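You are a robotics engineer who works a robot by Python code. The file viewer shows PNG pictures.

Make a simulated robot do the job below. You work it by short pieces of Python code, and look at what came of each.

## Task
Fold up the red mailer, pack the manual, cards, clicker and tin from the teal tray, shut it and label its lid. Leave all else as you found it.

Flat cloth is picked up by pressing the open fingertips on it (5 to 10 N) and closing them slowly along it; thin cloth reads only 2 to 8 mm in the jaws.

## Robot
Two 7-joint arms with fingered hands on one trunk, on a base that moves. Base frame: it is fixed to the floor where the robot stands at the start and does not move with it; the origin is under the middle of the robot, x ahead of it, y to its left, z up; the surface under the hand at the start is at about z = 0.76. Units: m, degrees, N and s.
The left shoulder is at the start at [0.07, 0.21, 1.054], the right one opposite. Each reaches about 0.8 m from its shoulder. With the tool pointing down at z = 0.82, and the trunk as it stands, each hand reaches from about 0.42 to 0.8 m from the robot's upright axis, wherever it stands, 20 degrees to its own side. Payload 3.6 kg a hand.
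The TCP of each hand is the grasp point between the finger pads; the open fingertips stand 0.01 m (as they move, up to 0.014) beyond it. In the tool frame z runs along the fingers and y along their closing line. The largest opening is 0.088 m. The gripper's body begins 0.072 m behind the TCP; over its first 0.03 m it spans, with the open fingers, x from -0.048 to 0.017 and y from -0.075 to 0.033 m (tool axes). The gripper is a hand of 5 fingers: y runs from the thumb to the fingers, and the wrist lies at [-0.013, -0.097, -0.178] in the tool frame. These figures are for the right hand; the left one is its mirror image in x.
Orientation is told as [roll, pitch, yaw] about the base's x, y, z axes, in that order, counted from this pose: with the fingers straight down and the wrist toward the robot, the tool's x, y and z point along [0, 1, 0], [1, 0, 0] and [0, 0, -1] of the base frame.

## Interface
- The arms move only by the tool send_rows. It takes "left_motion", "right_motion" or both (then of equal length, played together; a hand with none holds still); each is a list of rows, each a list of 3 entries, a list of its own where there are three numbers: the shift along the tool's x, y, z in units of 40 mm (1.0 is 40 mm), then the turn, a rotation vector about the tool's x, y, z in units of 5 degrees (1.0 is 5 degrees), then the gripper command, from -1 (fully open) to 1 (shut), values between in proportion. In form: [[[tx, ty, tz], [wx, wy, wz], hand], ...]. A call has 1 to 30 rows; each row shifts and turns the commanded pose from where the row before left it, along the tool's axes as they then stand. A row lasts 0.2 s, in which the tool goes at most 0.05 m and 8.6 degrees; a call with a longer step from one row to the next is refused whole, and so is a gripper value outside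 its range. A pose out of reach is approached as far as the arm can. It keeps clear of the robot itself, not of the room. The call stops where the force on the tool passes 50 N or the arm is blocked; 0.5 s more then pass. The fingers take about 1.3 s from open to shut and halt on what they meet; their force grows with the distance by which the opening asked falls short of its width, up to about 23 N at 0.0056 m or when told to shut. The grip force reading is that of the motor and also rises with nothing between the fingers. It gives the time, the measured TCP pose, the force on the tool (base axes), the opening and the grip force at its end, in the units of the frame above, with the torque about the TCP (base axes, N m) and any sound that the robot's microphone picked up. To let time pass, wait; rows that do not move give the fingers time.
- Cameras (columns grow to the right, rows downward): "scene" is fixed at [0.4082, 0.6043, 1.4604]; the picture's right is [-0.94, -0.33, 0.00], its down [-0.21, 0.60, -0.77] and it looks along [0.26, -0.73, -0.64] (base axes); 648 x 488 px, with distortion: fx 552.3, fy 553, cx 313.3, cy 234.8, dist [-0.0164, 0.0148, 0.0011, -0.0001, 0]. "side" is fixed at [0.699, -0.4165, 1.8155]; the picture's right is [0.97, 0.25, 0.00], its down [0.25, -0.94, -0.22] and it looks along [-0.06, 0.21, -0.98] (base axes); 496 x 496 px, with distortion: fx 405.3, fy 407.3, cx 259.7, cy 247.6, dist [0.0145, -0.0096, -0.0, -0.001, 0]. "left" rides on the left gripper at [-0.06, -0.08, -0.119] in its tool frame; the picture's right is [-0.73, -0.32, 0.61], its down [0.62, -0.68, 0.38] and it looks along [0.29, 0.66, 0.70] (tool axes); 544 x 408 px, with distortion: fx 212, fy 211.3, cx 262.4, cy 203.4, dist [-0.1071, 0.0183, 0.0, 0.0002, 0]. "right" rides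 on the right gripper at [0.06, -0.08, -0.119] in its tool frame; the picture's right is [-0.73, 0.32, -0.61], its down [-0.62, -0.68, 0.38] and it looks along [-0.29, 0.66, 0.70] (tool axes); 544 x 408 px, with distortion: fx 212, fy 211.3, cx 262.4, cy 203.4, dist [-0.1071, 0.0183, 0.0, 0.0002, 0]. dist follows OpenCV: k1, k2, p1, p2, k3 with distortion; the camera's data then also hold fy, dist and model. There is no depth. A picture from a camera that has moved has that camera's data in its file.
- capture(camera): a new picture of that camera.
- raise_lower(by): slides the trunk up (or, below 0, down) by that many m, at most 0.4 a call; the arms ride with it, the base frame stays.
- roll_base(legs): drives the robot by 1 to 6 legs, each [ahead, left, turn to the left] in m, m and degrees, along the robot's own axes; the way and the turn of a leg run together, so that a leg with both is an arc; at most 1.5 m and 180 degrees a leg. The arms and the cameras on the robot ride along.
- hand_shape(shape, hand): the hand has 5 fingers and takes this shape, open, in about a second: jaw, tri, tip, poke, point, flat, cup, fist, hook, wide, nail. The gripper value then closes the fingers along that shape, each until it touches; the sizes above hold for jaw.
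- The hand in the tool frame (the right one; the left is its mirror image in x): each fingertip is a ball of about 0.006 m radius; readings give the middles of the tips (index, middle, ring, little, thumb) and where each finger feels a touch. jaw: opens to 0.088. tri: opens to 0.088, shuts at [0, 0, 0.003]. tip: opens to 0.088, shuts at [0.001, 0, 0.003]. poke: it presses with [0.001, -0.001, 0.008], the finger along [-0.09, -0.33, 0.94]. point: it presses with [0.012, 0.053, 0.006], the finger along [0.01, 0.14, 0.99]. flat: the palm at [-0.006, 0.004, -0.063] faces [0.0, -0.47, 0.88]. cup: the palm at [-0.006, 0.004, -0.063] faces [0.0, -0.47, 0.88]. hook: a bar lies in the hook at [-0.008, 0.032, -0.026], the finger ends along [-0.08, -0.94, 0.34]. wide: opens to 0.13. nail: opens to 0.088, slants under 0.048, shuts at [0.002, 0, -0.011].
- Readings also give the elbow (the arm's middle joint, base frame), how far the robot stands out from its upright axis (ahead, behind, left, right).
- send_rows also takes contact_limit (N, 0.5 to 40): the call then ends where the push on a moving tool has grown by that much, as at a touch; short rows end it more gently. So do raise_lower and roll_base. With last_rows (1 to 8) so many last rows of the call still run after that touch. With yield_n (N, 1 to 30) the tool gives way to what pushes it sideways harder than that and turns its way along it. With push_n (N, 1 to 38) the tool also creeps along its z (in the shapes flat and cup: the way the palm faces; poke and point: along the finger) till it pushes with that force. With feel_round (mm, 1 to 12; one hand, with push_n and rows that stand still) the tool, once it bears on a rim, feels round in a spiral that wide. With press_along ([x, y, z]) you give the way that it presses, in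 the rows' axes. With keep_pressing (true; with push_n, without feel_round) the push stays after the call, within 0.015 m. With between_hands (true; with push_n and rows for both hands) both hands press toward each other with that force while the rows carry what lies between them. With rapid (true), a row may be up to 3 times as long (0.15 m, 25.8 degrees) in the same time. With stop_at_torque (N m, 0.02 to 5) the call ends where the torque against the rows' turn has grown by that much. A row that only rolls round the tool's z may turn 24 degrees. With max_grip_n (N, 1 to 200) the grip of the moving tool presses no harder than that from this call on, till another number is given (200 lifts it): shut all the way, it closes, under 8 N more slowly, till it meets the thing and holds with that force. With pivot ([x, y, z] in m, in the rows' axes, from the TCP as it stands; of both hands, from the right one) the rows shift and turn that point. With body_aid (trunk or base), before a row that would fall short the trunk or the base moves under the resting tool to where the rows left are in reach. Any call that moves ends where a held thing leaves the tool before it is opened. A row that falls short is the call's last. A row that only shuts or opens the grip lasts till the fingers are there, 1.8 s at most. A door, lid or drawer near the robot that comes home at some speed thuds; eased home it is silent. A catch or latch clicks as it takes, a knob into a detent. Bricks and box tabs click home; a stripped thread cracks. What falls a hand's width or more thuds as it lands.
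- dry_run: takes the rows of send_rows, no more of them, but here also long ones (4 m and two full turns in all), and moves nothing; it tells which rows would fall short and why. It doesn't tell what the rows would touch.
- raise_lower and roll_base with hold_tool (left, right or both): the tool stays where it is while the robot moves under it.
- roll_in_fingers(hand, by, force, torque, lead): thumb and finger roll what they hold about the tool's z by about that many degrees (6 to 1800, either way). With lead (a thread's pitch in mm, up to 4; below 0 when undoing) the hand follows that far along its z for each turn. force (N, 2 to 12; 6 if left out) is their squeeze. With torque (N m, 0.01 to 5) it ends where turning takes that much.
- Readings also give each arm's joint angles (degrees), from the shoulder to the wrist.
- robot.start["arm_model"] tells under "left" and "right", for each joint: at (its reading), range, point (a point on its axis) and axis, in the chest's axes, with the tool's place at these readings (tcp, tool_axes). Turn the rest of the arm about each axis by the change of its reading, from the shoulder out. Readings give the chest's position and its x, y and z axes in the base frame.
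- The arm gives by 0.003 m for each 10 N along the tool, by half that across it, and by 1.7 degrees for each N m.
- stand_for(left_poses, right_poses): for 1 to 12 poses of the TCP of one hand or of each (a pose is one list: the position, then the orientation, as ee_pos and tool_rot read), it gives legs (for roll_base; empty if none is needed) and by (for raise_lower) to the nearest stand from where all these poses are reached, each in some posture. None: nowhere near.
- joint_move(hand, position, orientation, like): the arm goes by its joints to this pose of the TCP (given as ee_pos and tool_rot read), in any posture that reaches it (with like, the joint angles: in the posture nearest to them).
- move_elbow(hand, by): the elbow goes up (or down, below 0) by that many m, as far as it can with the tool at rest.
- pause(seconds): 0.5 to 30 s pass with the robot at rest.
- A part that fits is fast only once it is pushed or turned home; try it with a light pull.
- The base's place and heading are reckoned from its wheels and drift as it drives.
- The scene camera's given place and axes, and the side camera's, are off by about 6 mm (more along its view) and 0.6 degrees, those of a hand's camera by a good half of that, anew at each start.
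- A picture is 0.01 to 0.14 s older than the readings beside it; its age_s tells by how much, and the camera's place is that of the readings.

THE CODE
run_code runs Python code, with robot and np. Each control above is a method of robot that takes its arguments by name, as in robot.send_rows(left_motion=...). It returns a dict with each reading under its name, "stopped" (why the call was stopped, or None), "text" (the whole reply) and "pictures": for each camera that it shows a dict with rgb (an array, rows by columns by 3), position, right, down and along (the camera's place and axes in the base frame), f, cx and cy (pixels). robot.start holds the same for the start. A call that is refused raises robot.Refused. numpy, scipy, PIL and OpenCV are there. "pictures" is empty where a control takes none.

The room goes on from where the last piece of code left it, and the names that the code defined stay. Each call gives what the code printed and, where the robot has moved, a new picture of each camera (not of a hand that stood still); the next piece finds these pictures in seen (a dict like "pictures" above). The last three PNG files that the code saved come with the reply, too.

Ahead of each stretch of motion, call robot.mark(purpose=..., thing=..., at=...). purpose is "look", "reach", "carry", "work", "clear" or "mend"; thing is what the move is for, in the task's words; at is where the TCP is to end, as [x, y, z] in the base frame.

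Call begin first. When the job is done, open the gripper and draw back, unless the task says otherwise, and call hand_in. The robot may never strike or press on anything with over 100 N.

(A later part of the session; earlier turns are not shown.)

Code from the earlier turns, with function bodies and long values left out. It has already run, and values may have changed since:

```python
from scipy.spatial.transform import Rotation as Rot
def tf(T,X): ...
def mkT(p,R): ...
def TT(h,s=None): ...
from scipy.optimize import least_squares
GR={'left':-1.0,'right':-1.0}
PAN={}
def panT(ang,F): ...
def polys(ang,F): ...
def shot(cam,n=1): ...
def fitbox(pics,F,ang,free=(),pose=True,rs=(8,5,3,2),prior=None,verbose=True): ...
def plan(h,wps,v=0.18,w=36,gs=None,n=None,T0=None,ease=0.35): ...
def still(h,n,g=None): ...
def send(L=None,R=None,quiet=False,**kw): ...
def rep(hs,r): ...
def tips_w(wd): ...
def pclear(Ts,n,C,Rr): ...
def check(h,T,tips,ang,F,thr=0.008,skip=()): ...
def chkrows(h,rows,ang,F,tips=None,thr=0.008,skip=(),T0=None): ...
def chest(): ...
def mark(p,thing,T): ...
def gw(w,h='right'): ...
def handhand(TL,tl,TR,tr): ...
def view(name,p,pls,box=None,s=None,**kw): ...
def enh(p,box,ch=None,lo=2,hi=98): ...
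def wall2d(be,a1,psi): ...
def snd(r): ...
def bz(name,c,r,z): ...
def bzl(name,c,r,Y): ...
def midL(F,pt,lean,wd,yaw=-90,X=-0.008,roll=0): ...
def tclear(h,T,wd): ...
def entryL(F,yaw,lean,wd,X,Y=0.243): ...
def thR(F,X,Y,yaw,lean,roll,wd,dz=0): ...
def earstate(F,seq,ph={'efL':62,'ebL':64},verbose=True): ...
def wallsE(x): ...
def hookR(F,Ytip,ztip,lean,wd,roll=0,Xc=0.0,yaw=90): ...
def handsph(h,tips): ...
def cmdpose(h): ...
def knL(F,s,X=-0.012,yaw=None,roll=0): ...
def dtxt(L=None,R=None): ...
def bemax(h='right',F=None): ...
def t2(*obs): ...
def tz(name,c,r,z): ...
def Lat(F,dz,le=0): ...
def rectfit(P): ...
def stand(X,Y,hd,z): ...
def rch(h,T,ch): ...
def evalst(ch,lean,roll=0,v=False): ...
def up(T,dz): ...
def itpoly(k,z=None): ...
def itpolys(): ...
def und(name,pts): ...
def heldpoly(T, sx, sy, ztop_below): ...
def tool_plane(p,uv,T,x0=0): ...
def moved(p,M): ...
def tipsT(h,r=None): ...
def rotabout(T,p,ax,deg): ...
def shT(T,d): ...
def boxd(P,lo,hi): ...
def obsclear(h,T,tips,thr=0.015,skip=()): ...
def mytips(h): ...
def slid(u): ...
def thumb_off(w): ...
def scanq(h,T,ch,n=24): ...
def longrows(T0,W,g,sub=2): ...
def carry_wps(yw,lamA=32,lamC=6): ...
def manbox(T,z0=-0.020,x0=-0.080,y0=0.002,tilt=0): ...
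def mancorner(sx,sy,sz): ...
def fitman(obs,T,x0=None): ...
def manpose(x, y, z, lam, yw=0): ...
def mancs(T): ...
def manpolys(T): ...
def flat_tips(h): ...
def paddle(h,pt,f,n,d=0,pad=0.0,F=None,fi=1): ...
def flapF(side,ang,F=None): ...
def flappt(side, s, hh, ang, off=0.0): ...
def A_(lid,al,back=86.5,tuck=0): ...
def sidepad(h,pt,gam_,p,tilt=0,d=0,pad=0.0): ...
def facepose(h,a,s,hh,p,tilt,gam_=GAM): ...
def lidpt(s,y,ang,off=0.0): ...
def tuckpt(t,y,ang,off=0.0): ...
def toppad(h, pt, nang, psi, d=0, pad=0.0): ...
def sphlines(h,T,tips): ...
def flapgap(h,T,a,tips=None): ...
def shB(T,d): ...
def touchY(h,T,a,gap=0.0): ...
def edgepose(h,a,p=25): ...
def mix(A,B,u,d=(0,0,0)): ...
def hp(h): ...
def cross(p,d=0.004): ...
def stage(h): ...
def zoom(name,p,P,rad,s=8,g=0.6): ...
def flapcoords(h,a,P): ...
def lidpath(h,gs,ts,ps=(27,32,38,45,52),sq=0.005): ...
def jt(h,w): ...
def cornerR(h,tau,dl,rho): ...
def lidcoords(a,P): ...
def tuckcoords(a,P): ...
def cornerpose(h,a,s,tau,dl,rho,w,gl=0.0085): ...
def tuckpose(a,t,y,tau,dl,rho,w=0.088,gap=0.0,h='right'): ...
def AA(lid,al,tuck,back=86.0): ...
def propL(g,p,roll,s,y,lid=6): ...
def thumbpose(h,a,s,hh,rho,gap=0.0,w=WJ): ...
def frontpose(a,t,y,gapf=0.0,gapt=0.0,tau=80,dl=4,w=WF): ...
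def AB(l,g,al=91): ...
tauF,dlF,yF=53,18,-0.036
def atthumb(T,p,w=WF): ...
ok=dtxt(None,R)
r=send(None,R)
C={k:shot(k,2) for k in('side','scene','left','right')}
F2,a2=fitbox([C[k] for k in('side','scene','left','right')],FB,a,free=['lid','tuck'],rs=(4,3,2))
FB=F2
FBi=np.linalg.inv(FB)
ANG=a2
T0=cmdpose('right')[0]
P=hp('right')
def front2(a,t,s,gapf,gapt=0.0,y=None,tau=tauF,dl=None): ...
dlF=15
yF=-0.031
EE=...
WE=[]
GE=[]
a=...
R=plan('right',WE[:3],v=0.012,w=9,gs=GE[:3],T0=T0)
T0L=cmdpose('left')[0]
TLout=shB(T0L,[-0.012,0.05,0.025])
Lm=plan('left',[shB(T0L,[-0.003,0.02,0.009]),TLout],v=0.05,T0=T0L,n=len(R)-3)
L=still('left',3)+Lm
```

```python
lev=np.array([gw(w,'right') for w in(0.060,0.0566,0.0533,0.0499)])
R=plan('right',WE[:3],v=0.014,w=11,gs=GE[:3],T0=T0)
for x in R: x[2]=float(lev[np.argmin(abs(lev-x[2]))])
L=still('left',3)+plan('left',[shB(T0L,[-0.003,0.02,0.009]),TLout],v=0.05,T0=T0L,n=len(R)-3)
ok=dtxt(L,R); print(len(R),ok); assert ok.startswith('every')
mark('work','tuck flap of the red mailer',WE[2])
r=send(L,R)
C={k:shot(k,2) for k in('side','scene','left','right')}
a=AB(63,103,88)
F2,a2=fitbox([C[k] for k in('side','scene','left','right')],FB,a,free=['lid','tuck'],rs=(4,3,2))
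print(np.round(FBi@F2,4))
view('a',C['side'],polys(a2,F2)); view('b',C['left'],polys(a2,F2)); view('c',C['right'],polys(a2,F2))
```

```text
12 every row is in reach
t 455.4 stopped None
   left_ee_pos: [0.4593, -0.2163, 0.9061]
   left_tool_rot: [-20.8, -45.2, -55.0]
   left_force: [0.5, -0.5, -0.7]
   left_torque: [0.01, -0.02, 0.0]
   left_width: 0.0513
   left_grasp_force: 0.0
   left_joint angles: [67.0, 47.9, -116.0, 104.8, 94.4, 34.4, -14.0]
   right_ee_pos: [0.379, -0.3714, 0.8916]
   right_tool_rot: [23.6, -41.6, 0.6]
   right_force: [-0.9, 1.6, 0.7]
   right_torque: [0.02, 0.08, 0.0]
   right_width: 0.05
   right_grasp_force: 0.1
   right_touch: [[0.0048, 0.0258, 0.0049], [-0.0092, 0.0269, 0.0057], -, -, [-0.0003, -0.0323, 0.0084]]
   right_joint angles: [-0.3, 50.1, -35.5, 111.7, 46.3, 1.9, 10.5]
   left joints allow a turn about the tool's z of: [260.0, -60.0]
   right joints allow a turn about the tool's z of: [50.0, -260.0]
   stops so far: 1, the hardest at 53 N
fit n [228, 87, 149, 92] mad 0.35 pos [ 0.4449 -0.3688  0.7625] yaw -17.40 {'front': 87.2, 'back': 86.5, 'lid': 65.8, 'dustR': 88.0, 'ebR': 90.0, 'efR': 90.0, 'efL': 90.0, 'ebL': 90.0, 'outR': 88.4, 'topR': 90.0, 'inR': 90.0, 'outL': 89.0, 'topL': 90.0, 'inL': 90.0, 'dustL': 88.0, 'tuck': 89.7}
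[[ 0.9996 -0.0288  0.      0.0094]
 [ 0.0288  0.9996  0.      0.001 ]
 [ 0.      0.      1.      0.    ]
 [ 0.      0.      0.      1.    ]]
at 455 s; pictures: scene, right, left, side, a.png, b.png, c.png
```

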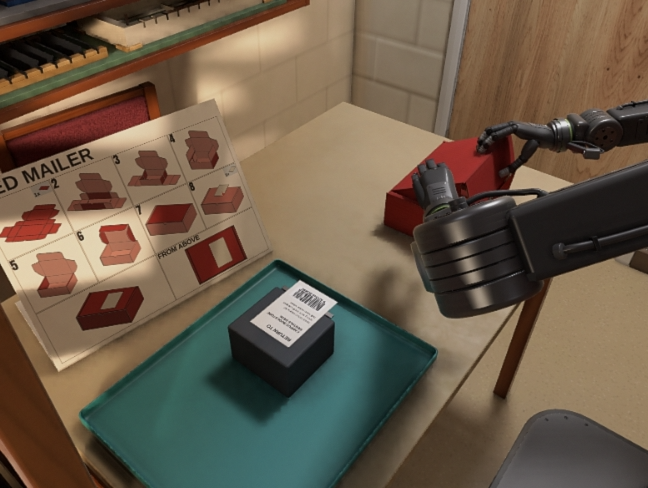

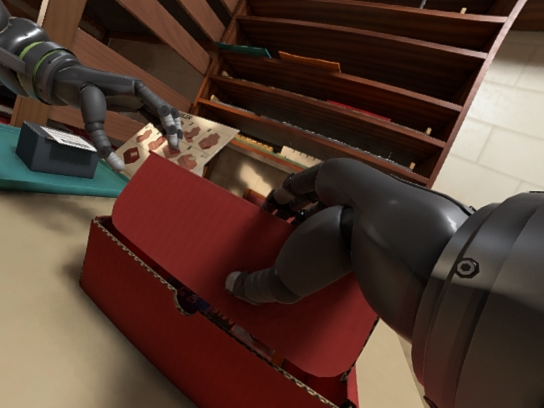

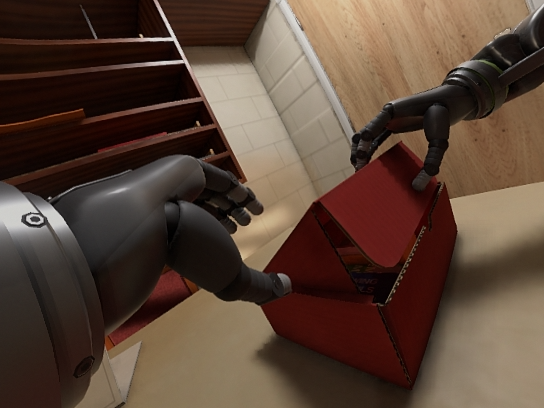

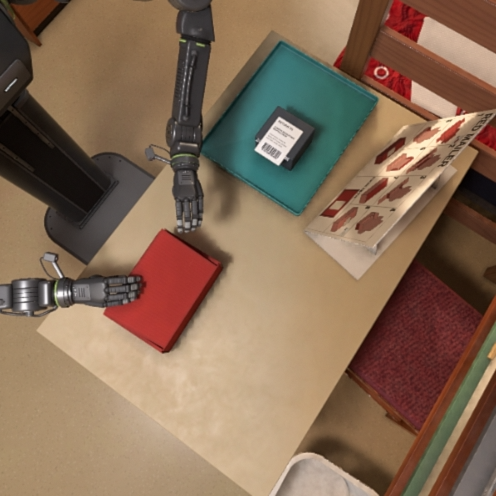

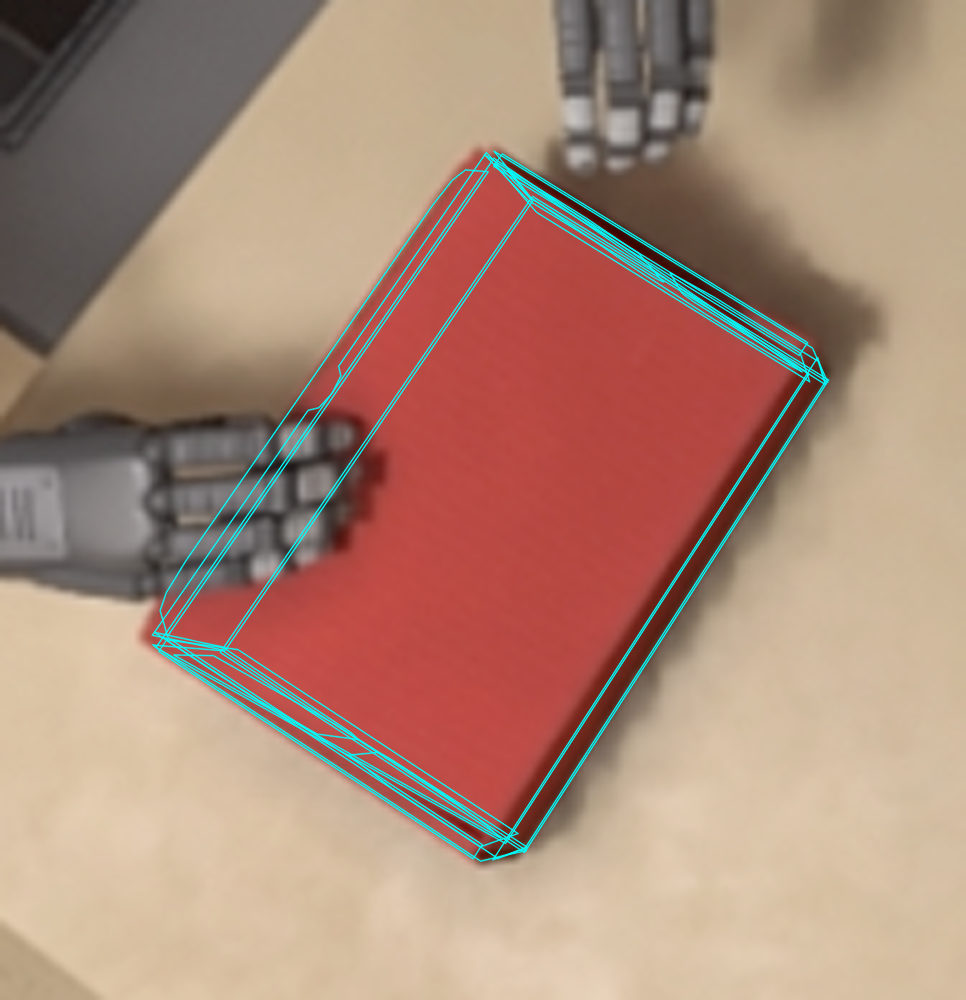

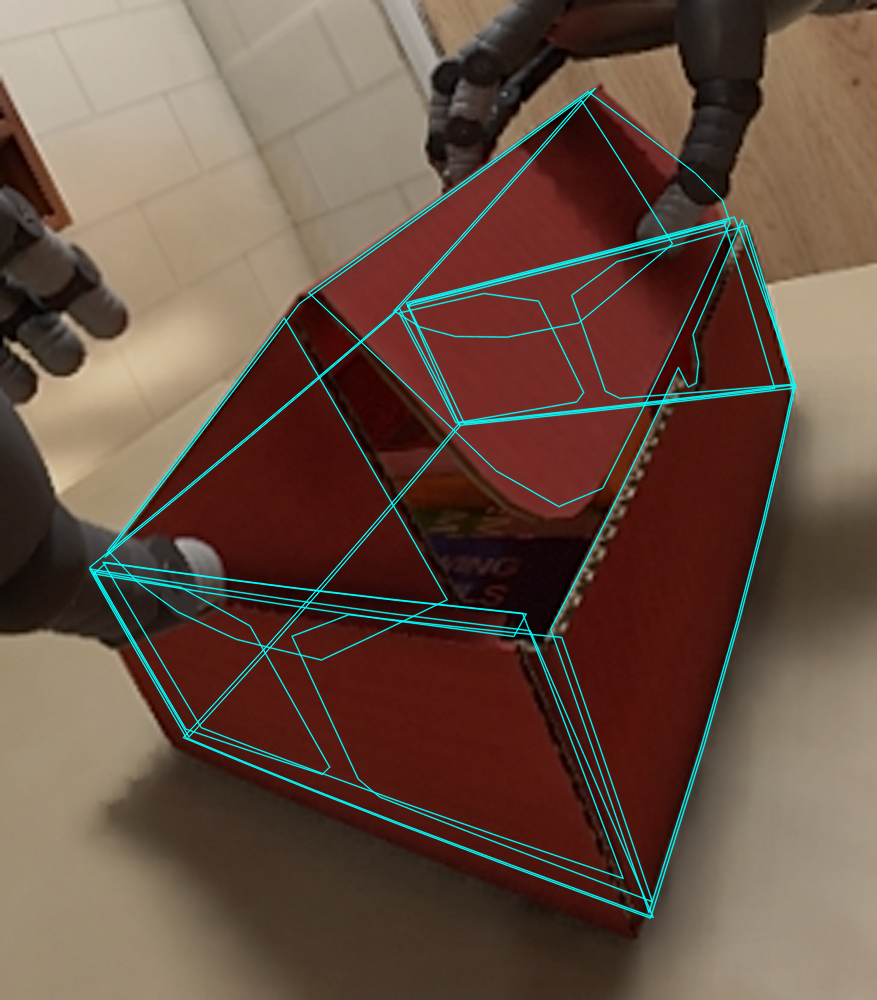

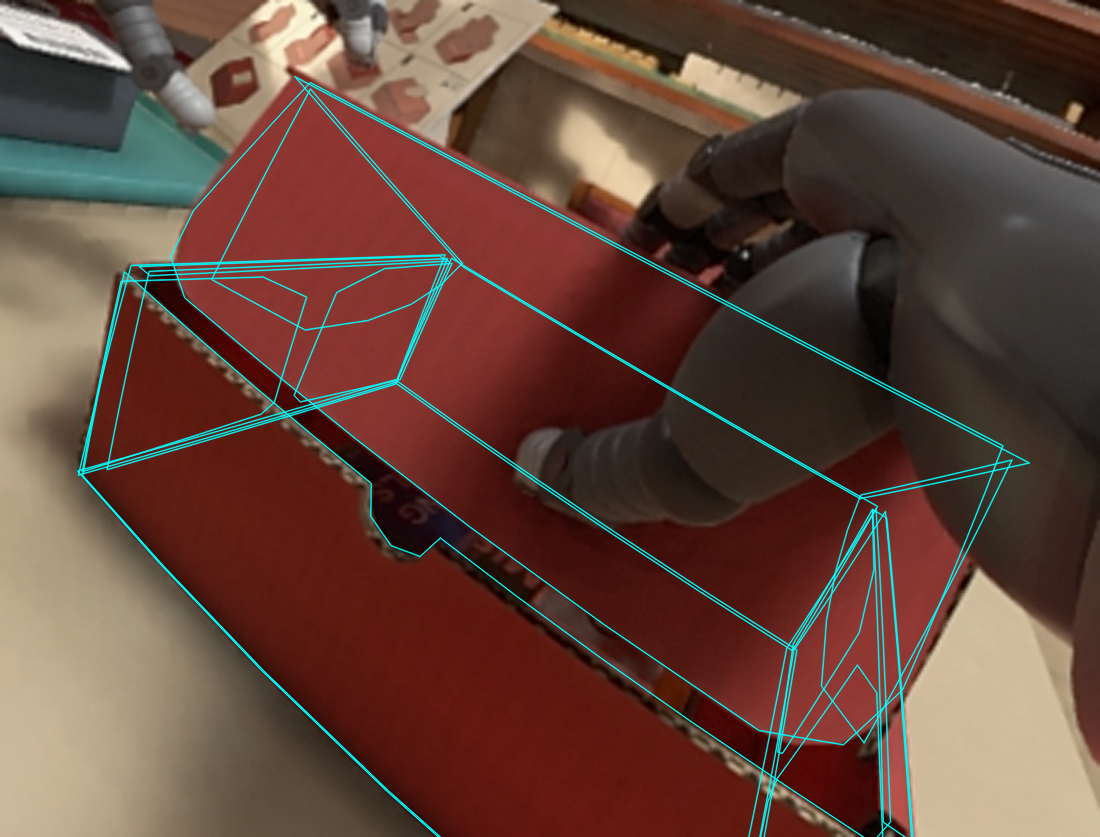

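```python
FB=F2; FBi=np.linalg.inv(FB); ANG=a2; CH=chest()
P=hp('right'); print('thumb',np.round(tuckcoords(ANG,P[4:]),4),'fing',np.round(lidcoords(ANG,P[:4]),4).tolist(),'tip',np.round(tuckpt(0.074,0,ANG,0.0027),4))
print(np.round(FBi@TT('right'),3)); print(np.round(FBi@TT('left'),3))
def backpose(psi,lam,kap,w,y,z=0.056):
    ps=np.radians(psi); yv=np.array([np.cos(ps),-np.sin(ps),0]); zv=np.array([0,0,-1.]); R=np.c_[np.cross(yv,zv),yv,zv]
    R=FB[:3,:3]@Rot.from_euler('y',-lam,degrees=True).as_matrix()@Rot.from_euler('x',-kap,degrees=True).as_matrix()@R
    T=mkT(tf(FB,np.array([0.16,y,z]))-R@jt('left',w)[0],R)
    Cs,Rs,Ns=handsph('left',tips_w(w)); Ts=panT(ANG,FB)
    for i in range(25):
        d=np.minimum(pclear(Ts,'back',tf(T,Cs),Rs),pclear(Ts,'lid',tf(T,Cs),Rs)); T=shB(T,[-d.min(),0,0])
    j=d.argmin(); return T,str(Ns[j]),np.round(tf(FBi@T,Cs[j]),3)
for psi in(70,90):
  for lam in(10,22):
    for kap in(0,20):
      for w in(0.052,):
        T,nm,pc=backpose(psi,lam,kap,w,-0.015)
        print(psi,lam,kap,w,np.round((FBi@T)[:3,3],3),np.round((FBi@T)[:3,2],2),nm,pc,check('left',T,tips_w(w),ANG,FB,thr=0.012),handhand(T,tips_w(w),TT('right'),tips_w(0.05)),scanq('left',T,CH,6))
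```

```text
thumb [[ 0.0534 -0.0249  0.0073]] fing [[0.1471, -0.0098, 0.0061], [0.1378, -0.0187, 0.0052], [0.1318, -0.0329, 0.006], [0.1311, -0.0494, 0.0096]] tip [-0.0907  0.      0.0868]
[[-0.536  0.711  0.455 -0.062]
 [ 0.789  0.231  0.569 -0.022]
 [ 0.299  0.664 -0.685  0.129]
 [ 0.     0.     0.     1.   ]]
[[ 0.77   0.558  0.309 -0.032]
 [ 0.587 -0.43  -0.686  0.15 ]
 [-0.25   0.71  -0.659  0.144]
 [ 0.     0.     0.     1.   ]]
70 10 0 0.052 [0.11  0.016 0.057] [ 0.17  0.   -0.98] thumb [0.095 0.045 0.077] {'back': ('thumb', 0), 'lid': ('thumb', 0)} (72, 'cam', 'index') [(17.6, [60.0, -5.0, -74.0, 31.0, 81.0, -36.0, -48.0])]
70 10 20 0.052 [0.14  0.015 0.047] [ 0.16 -0.34 -0.93] cam [0.034 0.116 0.128] {'lid': ('cam', 0), 'dustL': ('cam', 0)} (122, 'cam', 'index') []
70 22 0 0.052 [0.143 0.016 0.056] [ 0.37  0.   -0.93] cam [0.012 0.077 0.14 ] {'lid': ('cam', 0)} (77, 'cam', 'index') [(14.3, [59.0, -9.0, -71.0, 24.0, 80.0, -25.0, -59.0])]
70 22 20 0.052 [0.201 0.015 0.046] [ 0.35 -0.34 -0.87] cam [0.081 0.116 0.104] {'back': ('cam', 6), 'lid': ('cam', 0), 'ebL': ('cam', 9), 'dustL': ('cam', 0), 'outL': ('cam', 5), 'topL': ('cam', 4), 'inL': ('cam', 4)} (155, 'cam', 'index') []
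90 10 0 0.052 [0.104 0.016 0.059] [ 0.17  0.   -0.98] index [ 0.094 -0.022  0.079] {'back': ('index', 0), 'lid': ('index', 0)} (99, 'palm', 'ring') []
90 10 20 0.052 [0.106 0.015 0.049] [ 0.16 -0.34 -0.93] index [ 0.094 -0.013  0.08 ] {'back': ('index', 0), 'lid': ('index', 0), 'dustL': ('cam', 12)} (109, 'palm', 'ring') []
90 22 0 0.052 [0.109 0.016 0.06 ] [ 0.37  0.   -0.93] index [ 0.093 -0.023  0.082] {'back': ('index', 0), 'lid': ('index', 0), 'dustL': ('cam', 9)} (91, 'palm', 'ring') [(19.3, [71.0, -4.0, -110.0, 35.0, -56.0, 26.0, 104.0])]
90 22 20 0.052 [0.113 0.015 0.05 ] [ 0.35 -0.34 -0.87] index [ 0.094 -0.013  0.078] {'back': ('index', 0), 'lid': ('index', 0), 'dustL': ('cam', 8)} (102, 'palm', 'ring') []
at 455 s; pictures: none, as the robot has not moved
```

```python
print(np.round(tf(FBi@panT(ANG,FB)['topL'],PAN['topL']['poly']),4))
def thumbat(p,tau,dl,rho,w=0.052):
    R=cornerR('left',tau,dl,rho); return mkT(tf(FB,np.array(p,float))-R@jt('left',w)[4],R)
for tau,dl,rho in((55,-6,25),(55,0,35),(50,-5,35),(58,-8,20)):
    T=thumbat((-0.012,0.122,0.0885),tau,dl,rho)
    print(tau,dl,rho,np.round(tf(FBi@T,jt('left',0.052)),3).tolist(),check('left',T,tips_w(0.052),ANG,FB,thr=0.012),scanq('left',T,CH,6), np.round(T[:3,:3].T@[0,0,-1],2))
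print(np.round(tf(FBi,hp('left')),3))
zoom('',C['left'],tf(FB,np.array([-0.02,0.12,0.08])),70,s=7).save('a.png')
```

```text
[[ 0.0785  0.1236  0.0773]
 [ 0.0785  0.1171  0.0774]
 [-0.0785  0.1171  0.0774]
 [-0.0785  0.1236  0.0773]]
55 -6 25 [[0.045, 0.124, 0.118], [0.048, 0.135, 0.11], [0.049, 0.149, 0.104], [0.046, 0.167, 0.106], [-0.012, 0.122, 0.089]] {'dustL': ('thumb', 1), 'outL': ('thumb', 3), 'topL': ('thumb', 3), 'inL': ('thumb', 4)} [(42.6, [16.0, 27.0, -50.0, 101.0, -22.0, -34.0, 92.0])] [ 0.56 -0.42  0.72]
55 0 35 [[0.039, 0.118, 0.127], [0.044, 0.129, 0.12], [0.047, 0.142, 0.116], [0.045, 0.16, 0.119], [-0.012, 0.122, 0.088]] {'dustL': ('thumb', 1), 'outL': ('thumb', 3), 'topL': ('thumb', 3), 'inL': ('thumb', 4)} [(44.4, [13.0, 26.0, -47.0, 100.0, -36.0, -24.0, 94.0])] [ 0.47 -0.57  0.67]
50 -5 35 [[0.039, 0.123, 0.127], [0.044, 0.134, 0.12], [0.047, 0.146, 0.113], [0.044, 0.165, 0.114], [-0.012, 0.122, 0.089]] {'dustL': ('thumb', 1), 'outL': ('thumb', 3), 'topL': ('thumb', 3), 'inL': ('thumb', 4)} [(44.4, [7.0, 21.0, -39.0, 98.0, -42.0, -16.0, 99.0])] [ 0.56 -0.57  0.6 ]
58 -8 20 [[0.047, 0.126, 0.112], [0.049, 0.138, 0.105], [0.049, 0.151, 0.099], [0.045, 0.169, 0.103], [-0.012, 0.122, 0.088]] {'lid': ('index', 11), 'dustL': ('thumb', 1), 'outL': ('thumb', 3), 'topL': ('thumb', 3), 'inL': ('thumb', 4)} [(3.5, [41.0, 35.0, -81.0, 103.0, 160.0, 49.0, -62.0])] [ 0.54 -0.34  0.77]
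[[-0.016  0.131  0.165]
 [-0.006  0.14   0.162]
 [ 0.004  0.149  0.16 ]
 [ 0.012  0.164  0.165]
 [-0.049  0.163  0.119]]
at 455 s; pictures: a.png
```

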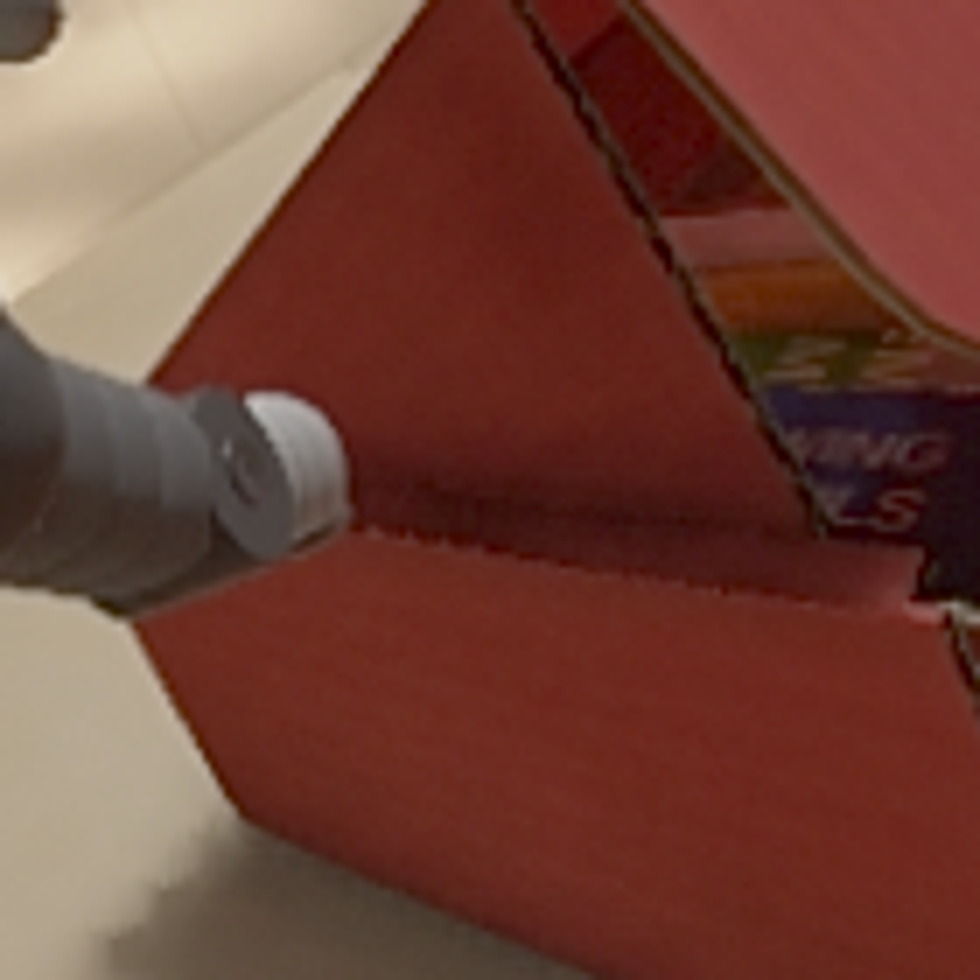

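```python
Th=thumbat((-0.014,0.1218,0.089),55,0,35); T0L=TT('left')
L=plan('left',[mix(T0L,Th,0.7,(0,0.002,0.010)),Th],v=[0.1,0.06],w=30); ok=dtxt(L,None); print(len(L),ok); assert ok.startswith('every')
chkrows('left',L,ANG,FB,thr=0.002)
mark('reach','left wall of the red mailer',Th)
r=send(L,None)
C={k:shot(k,2) for k in('side','left','right')}
print(np.round(tf(FBi,hp('left')[4]),4))
view('a',C['left'],polys(ANG,FB)); zoom('',C['side'],hp('left')[4],25,s=16).save('b.png'); view('c',C['right'],polys(ANG,FB))
```

```text
8 every row is in reach
  chk left 7 {'dustL': ('thumb', 0)}
t 457.5 stopped None
   left_ee_pos: [0.493, -0.2549, 0.8719]
   left_tool_rot: [-34.8, -35.2, -17.3]
   left_force: [0.2, -1.2, 0.2]
   left_torque: [-0.02, 0.0, 0.0]
   left_width: 0.0513
   left_grasp_force: 0.1
   left_joint angles: [57.9, 35.3, -108.5, 100.5, 135.7, 53.6, -34.6]
   right_force: [-1.8, 2.1, 1.7]
   left joints allow a turn about the tool's z of: [300.0, -40.0]
   stops so far: 1, the hardest at 53 N
[-0.0138  0.1222  0.089 ]
at 458 s; pictures: scene, left, side, a.png, b.png, c.png
```

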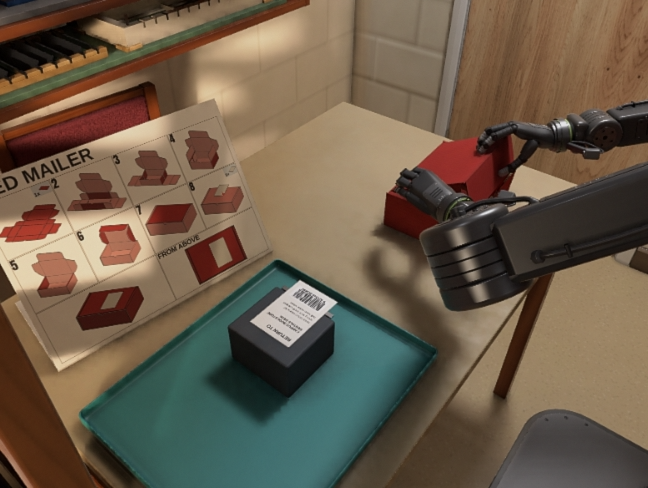

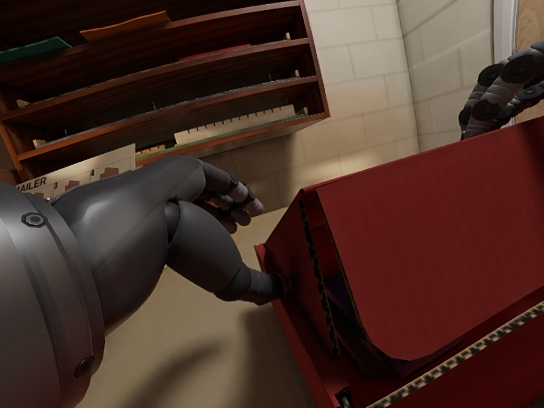

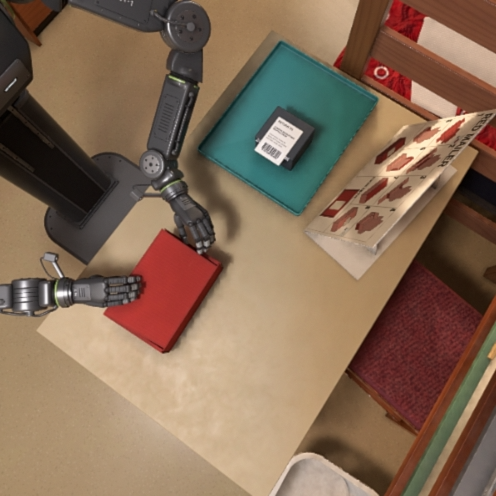

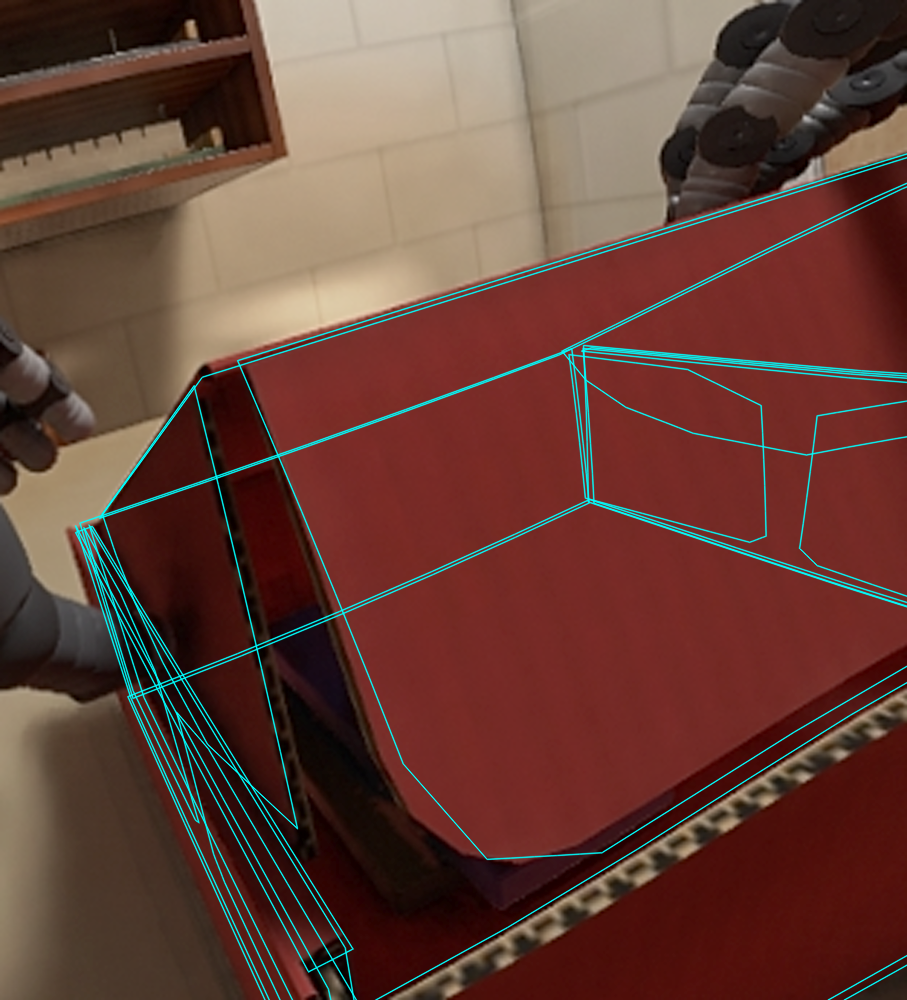

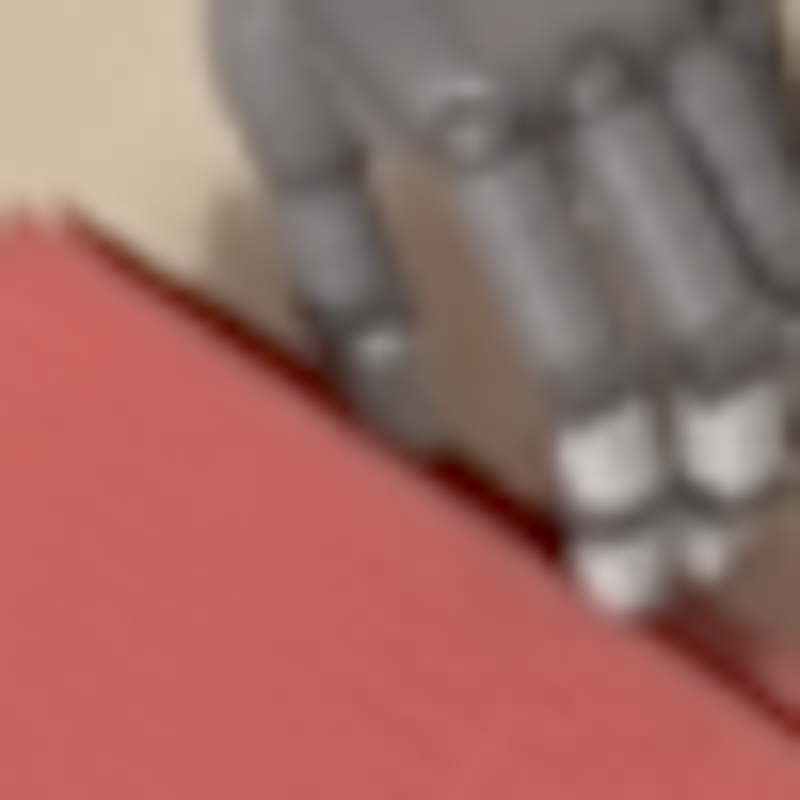

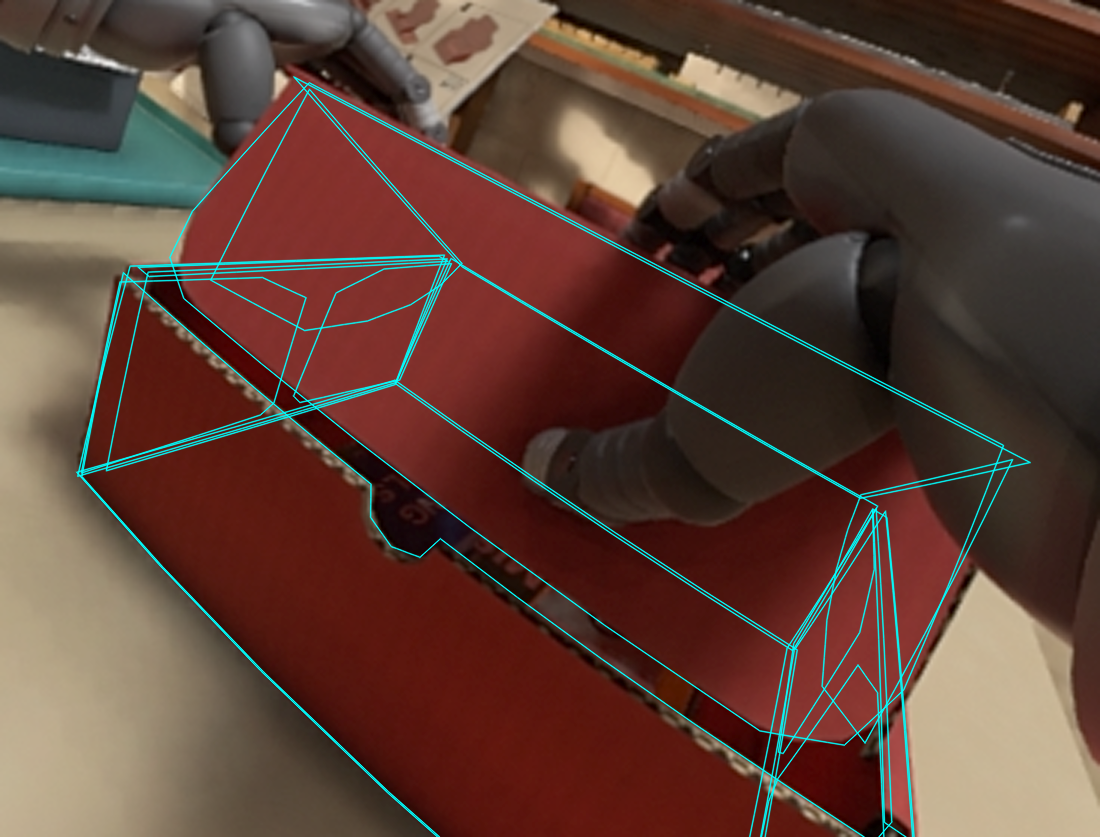

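```python
dn=[float(x) for x in TT('left')[:3,:3].T@[0,0,-1.]]
mark('work','left wall of the red mailer',shB(Th,[0,0,-0.008]))
r=send(still('left',5),None,push_n=14,press_along=dn,keep_pressing=True)
print(np.round(tf(FBi,hp('left')[4]),4))
C={k:shot(k,2) for k in('side','scene','left','right')}
F2,a2=fitbox([C[k] for k in('side','scene','left','right')],FB,AB(66,92,89),free=['lid','tuck'],rs=(4,3,2))
print(np.round(FBi@F2,4))
view('a',C['left'],polys(a2,F2)); view('c',C['right'],polys(a2,F2))
P=hp('right'); print('thumb',np.round(tuckcoords(ANG,P[4:]),4),'fing',np.round(lidcoords(ANG,P[:4]),4).tolist())
```

```text
t 459.2 stopped None
   left_ee_pos: [0.4929, -0.2523, 0.8653]
   left_tool_rot: [-35.0, -34.8, -17.1]
   left_force: [-1.5, 6.0, 13.4]
   left_mean force: [-1.76, 4.1, 9.11]
   left_still pressing with: 14
   left_torque: [0.15, 0.37, -0.15]
   left_width: 0.0499
   left_grasp_force: 0.0
   left_touch: [-, -, -, -, [0.0022, -0.03, 0.0104]]
   left_joint angles: [57.1, 35.1, -108.3, 99.3, 134.9, 53.0, -33.6]
   right_force: [-2.0, 0.6, 1.9]
   left joints allow a turn about the tool's z of: [300.0, -40.0]
   stops so far: 1, the hardest at 53 N
[-0.0109  0.1228  0.0858]
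fit n [226, 97, 74, 58] mad 0.35 pos [ 0.4446 -0.3697  0.7625] yaw -17.51 {'front': 87.2, 'back': 86.5, 'lid': 66.4, 'dustR': 89.0, 'ebR': 90.0, 'efR': 90.0, 'efL': 90.0, 'ebL': 90.0, 'outR': 88.4, 'topR': 90.0, 'inR': 90.0, 'outL': 89.0, 'topL': 90.0, 'inL': 90.0, 'dustL': 89.0, 'tuck': 89.6}
[[ 1.      0.0019  0.      0.    ]
 [-0.0019  1.      0.     -0.001 ]
 [ 0.      0.      1.      0.    ]
 [ 0.      0.      0.      1.    ]]
thumb [[ 0.05   -0.0291  0.0062]] fing [[0.1466, -0.0125, 0.0062], [0.1388, -0.0211, 0.0064], [0.1326, -0.0343, 0.0075], [0.1319, -0.0508, 0.0112]]
at 459 s; pictures: scene, left, side, a.png, c.png
```

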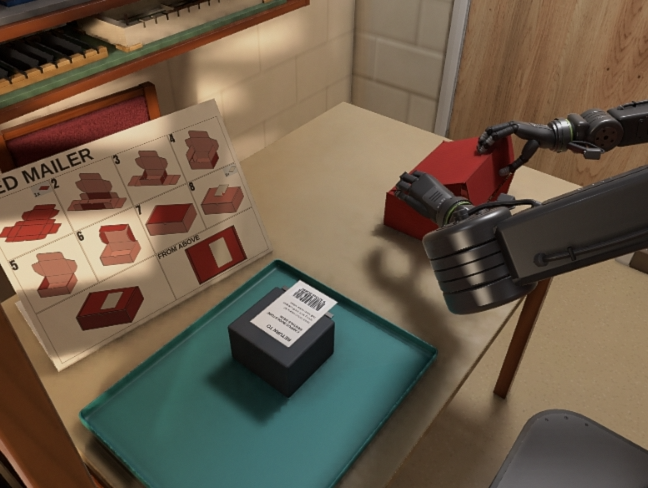

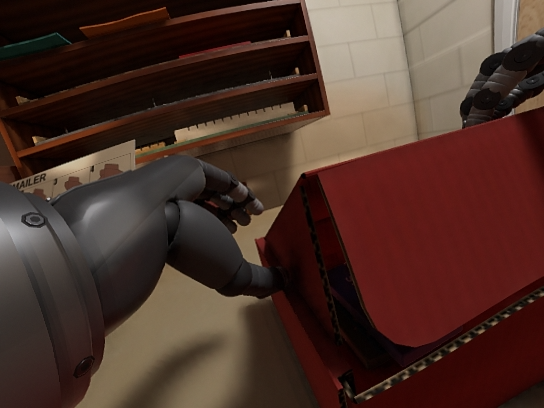

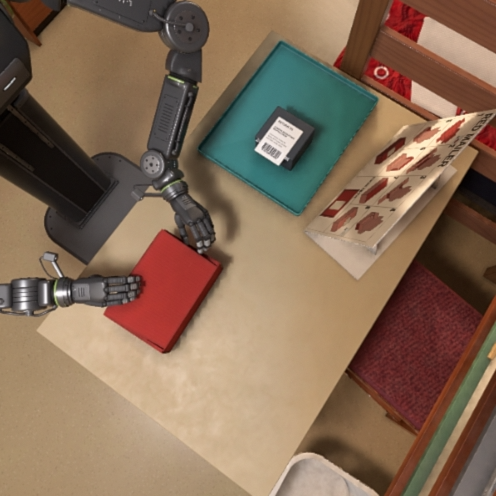

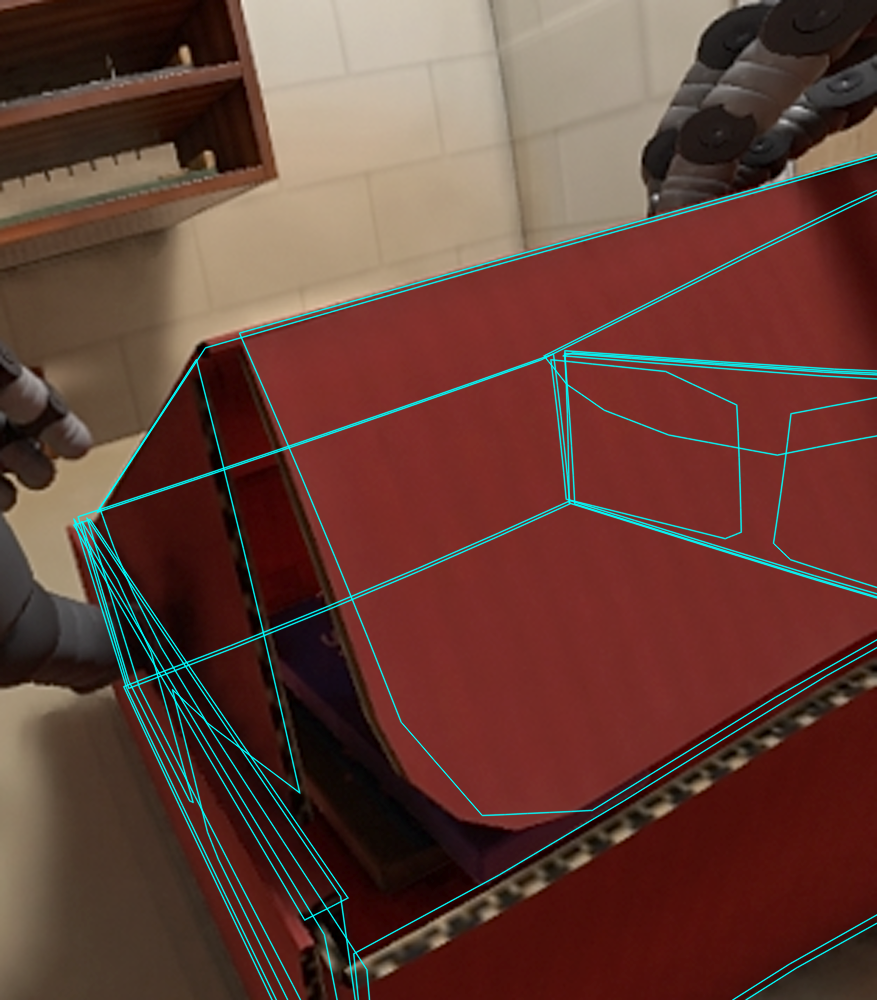

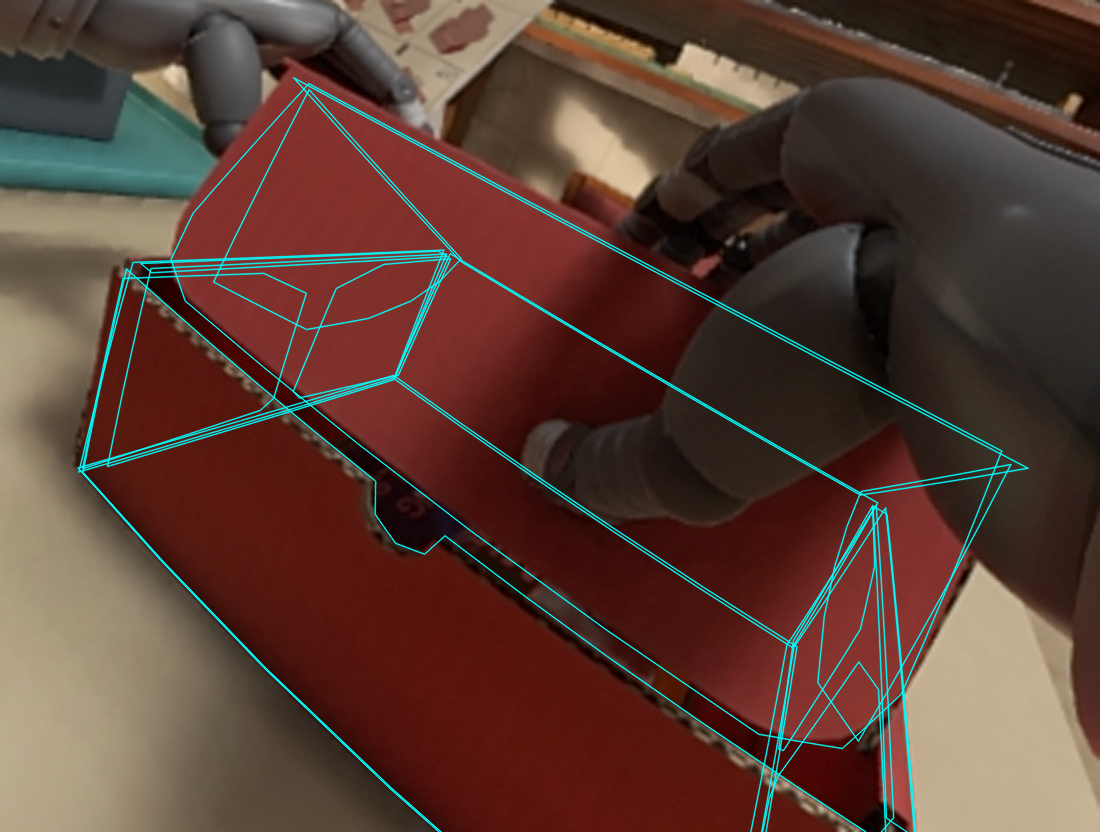

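```python
T0=cmdpose('right')[0]; T1=shB(T0,[0.013,0,-0.003])
R=plan('right',[T1],v=0.02,T0=T0); ok=dtxt(None,R); print(len(R),ok); assert ok.startswith('every')
mark('work','tuck flap of the red mailer',T1)
r=send(None,R); rep(['left'],r)
C={k:shot(k,2) for k in('side','scene','left','right')}
F2,a2=fitbox([C[k] for k in('side','scene','left','right')],FB,AB(65.5,102,89),free=['lid','tuck'],rs=(4,3,2))
print(np.round(FBi@F2,4))
view('a',C['left'],polys(a2,F2)); view('c',C['right'],polys(a2,F2)); view('b',C['scene'],polys(a2,F2))
```

```text
6 every row is in reach
t 461.1 stopped None
   left_force: [-0.5, 0.7, 10.8]
   right_ee_pos: [0.3899, -0.3745, 0.8894]
   right_tool_rot: [23.6, -41.5, 0.6]
   right_force: [-3.4, 0.6, 0.5]
   right_torque: [0.03, 0.1, -0.01]
   right_width: 0.0479
   right_grasp_force: 0.1
   right_touch: [-, -, -, -, [-0.0007, -0.0278, 0.0064]]
   right_joint angles: [3.8, 49.9, -38.7, 109.0, 46.6, 2.7, 11.6]
   right joints allow a turn about the tool's z of: [50.0, -260.0]
   stops so far: 1, the hardest at 53 N
t 461.1 stopped None
   left_ee_pos: [0.493, -0.2542, 0.8659]
   left_tool_rot: [-35.1, -35.0, -17.1]
   left_force: [-0.5, 0.7, 10.8]
   left_still pressing with: 14
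   left_torque: [0.08, 0.2, -0.07]
   left_width: 0.056
   left_grasp_force: 0.0
   left_touch: [-, -, -, -, [0.0032, -0.0312, 0.0069]]
   left_joint angles: [57.0, 34.8, -108.2, 99.0, 134.7, 53.2, -33.5]
   right_force: [-3.4, 0.6, 0.5]
   right joints allow a turn about the tool's z of: [50.0, -260.0]
   stops so far: 1, the hardest at 53 N
fit n [217, 94, 70, 70] mad 0.40 pos [ 0.4448 -0.3696  0.7625] yaw -17.41 {'front': 87.2, 'back': 86.5, 'lid': 65.9, 'dustR': 89.0, 'ebR': 90.0, 'efR': 90.0, 'efL': 90.0, 'ebL': 90.0, 'outR': 88.4, 'topR': 90.0, 'inR': 90.0, 'outL': 89.0, 'topL': 90.0, 'inL': 90.0, 'dustL': 89.0, 'tuck': 100.4}
[[ 1.      0.0002  0.      0.0002]
 [-0.0002  1.      0.     -0.0007]
 [ 0.      0.      1.      0.    ]
 [ 0.      0.      0.      1.    ]]
at 461 s; pictures: scene, right, left, side, a.png, c.png, b.png
```

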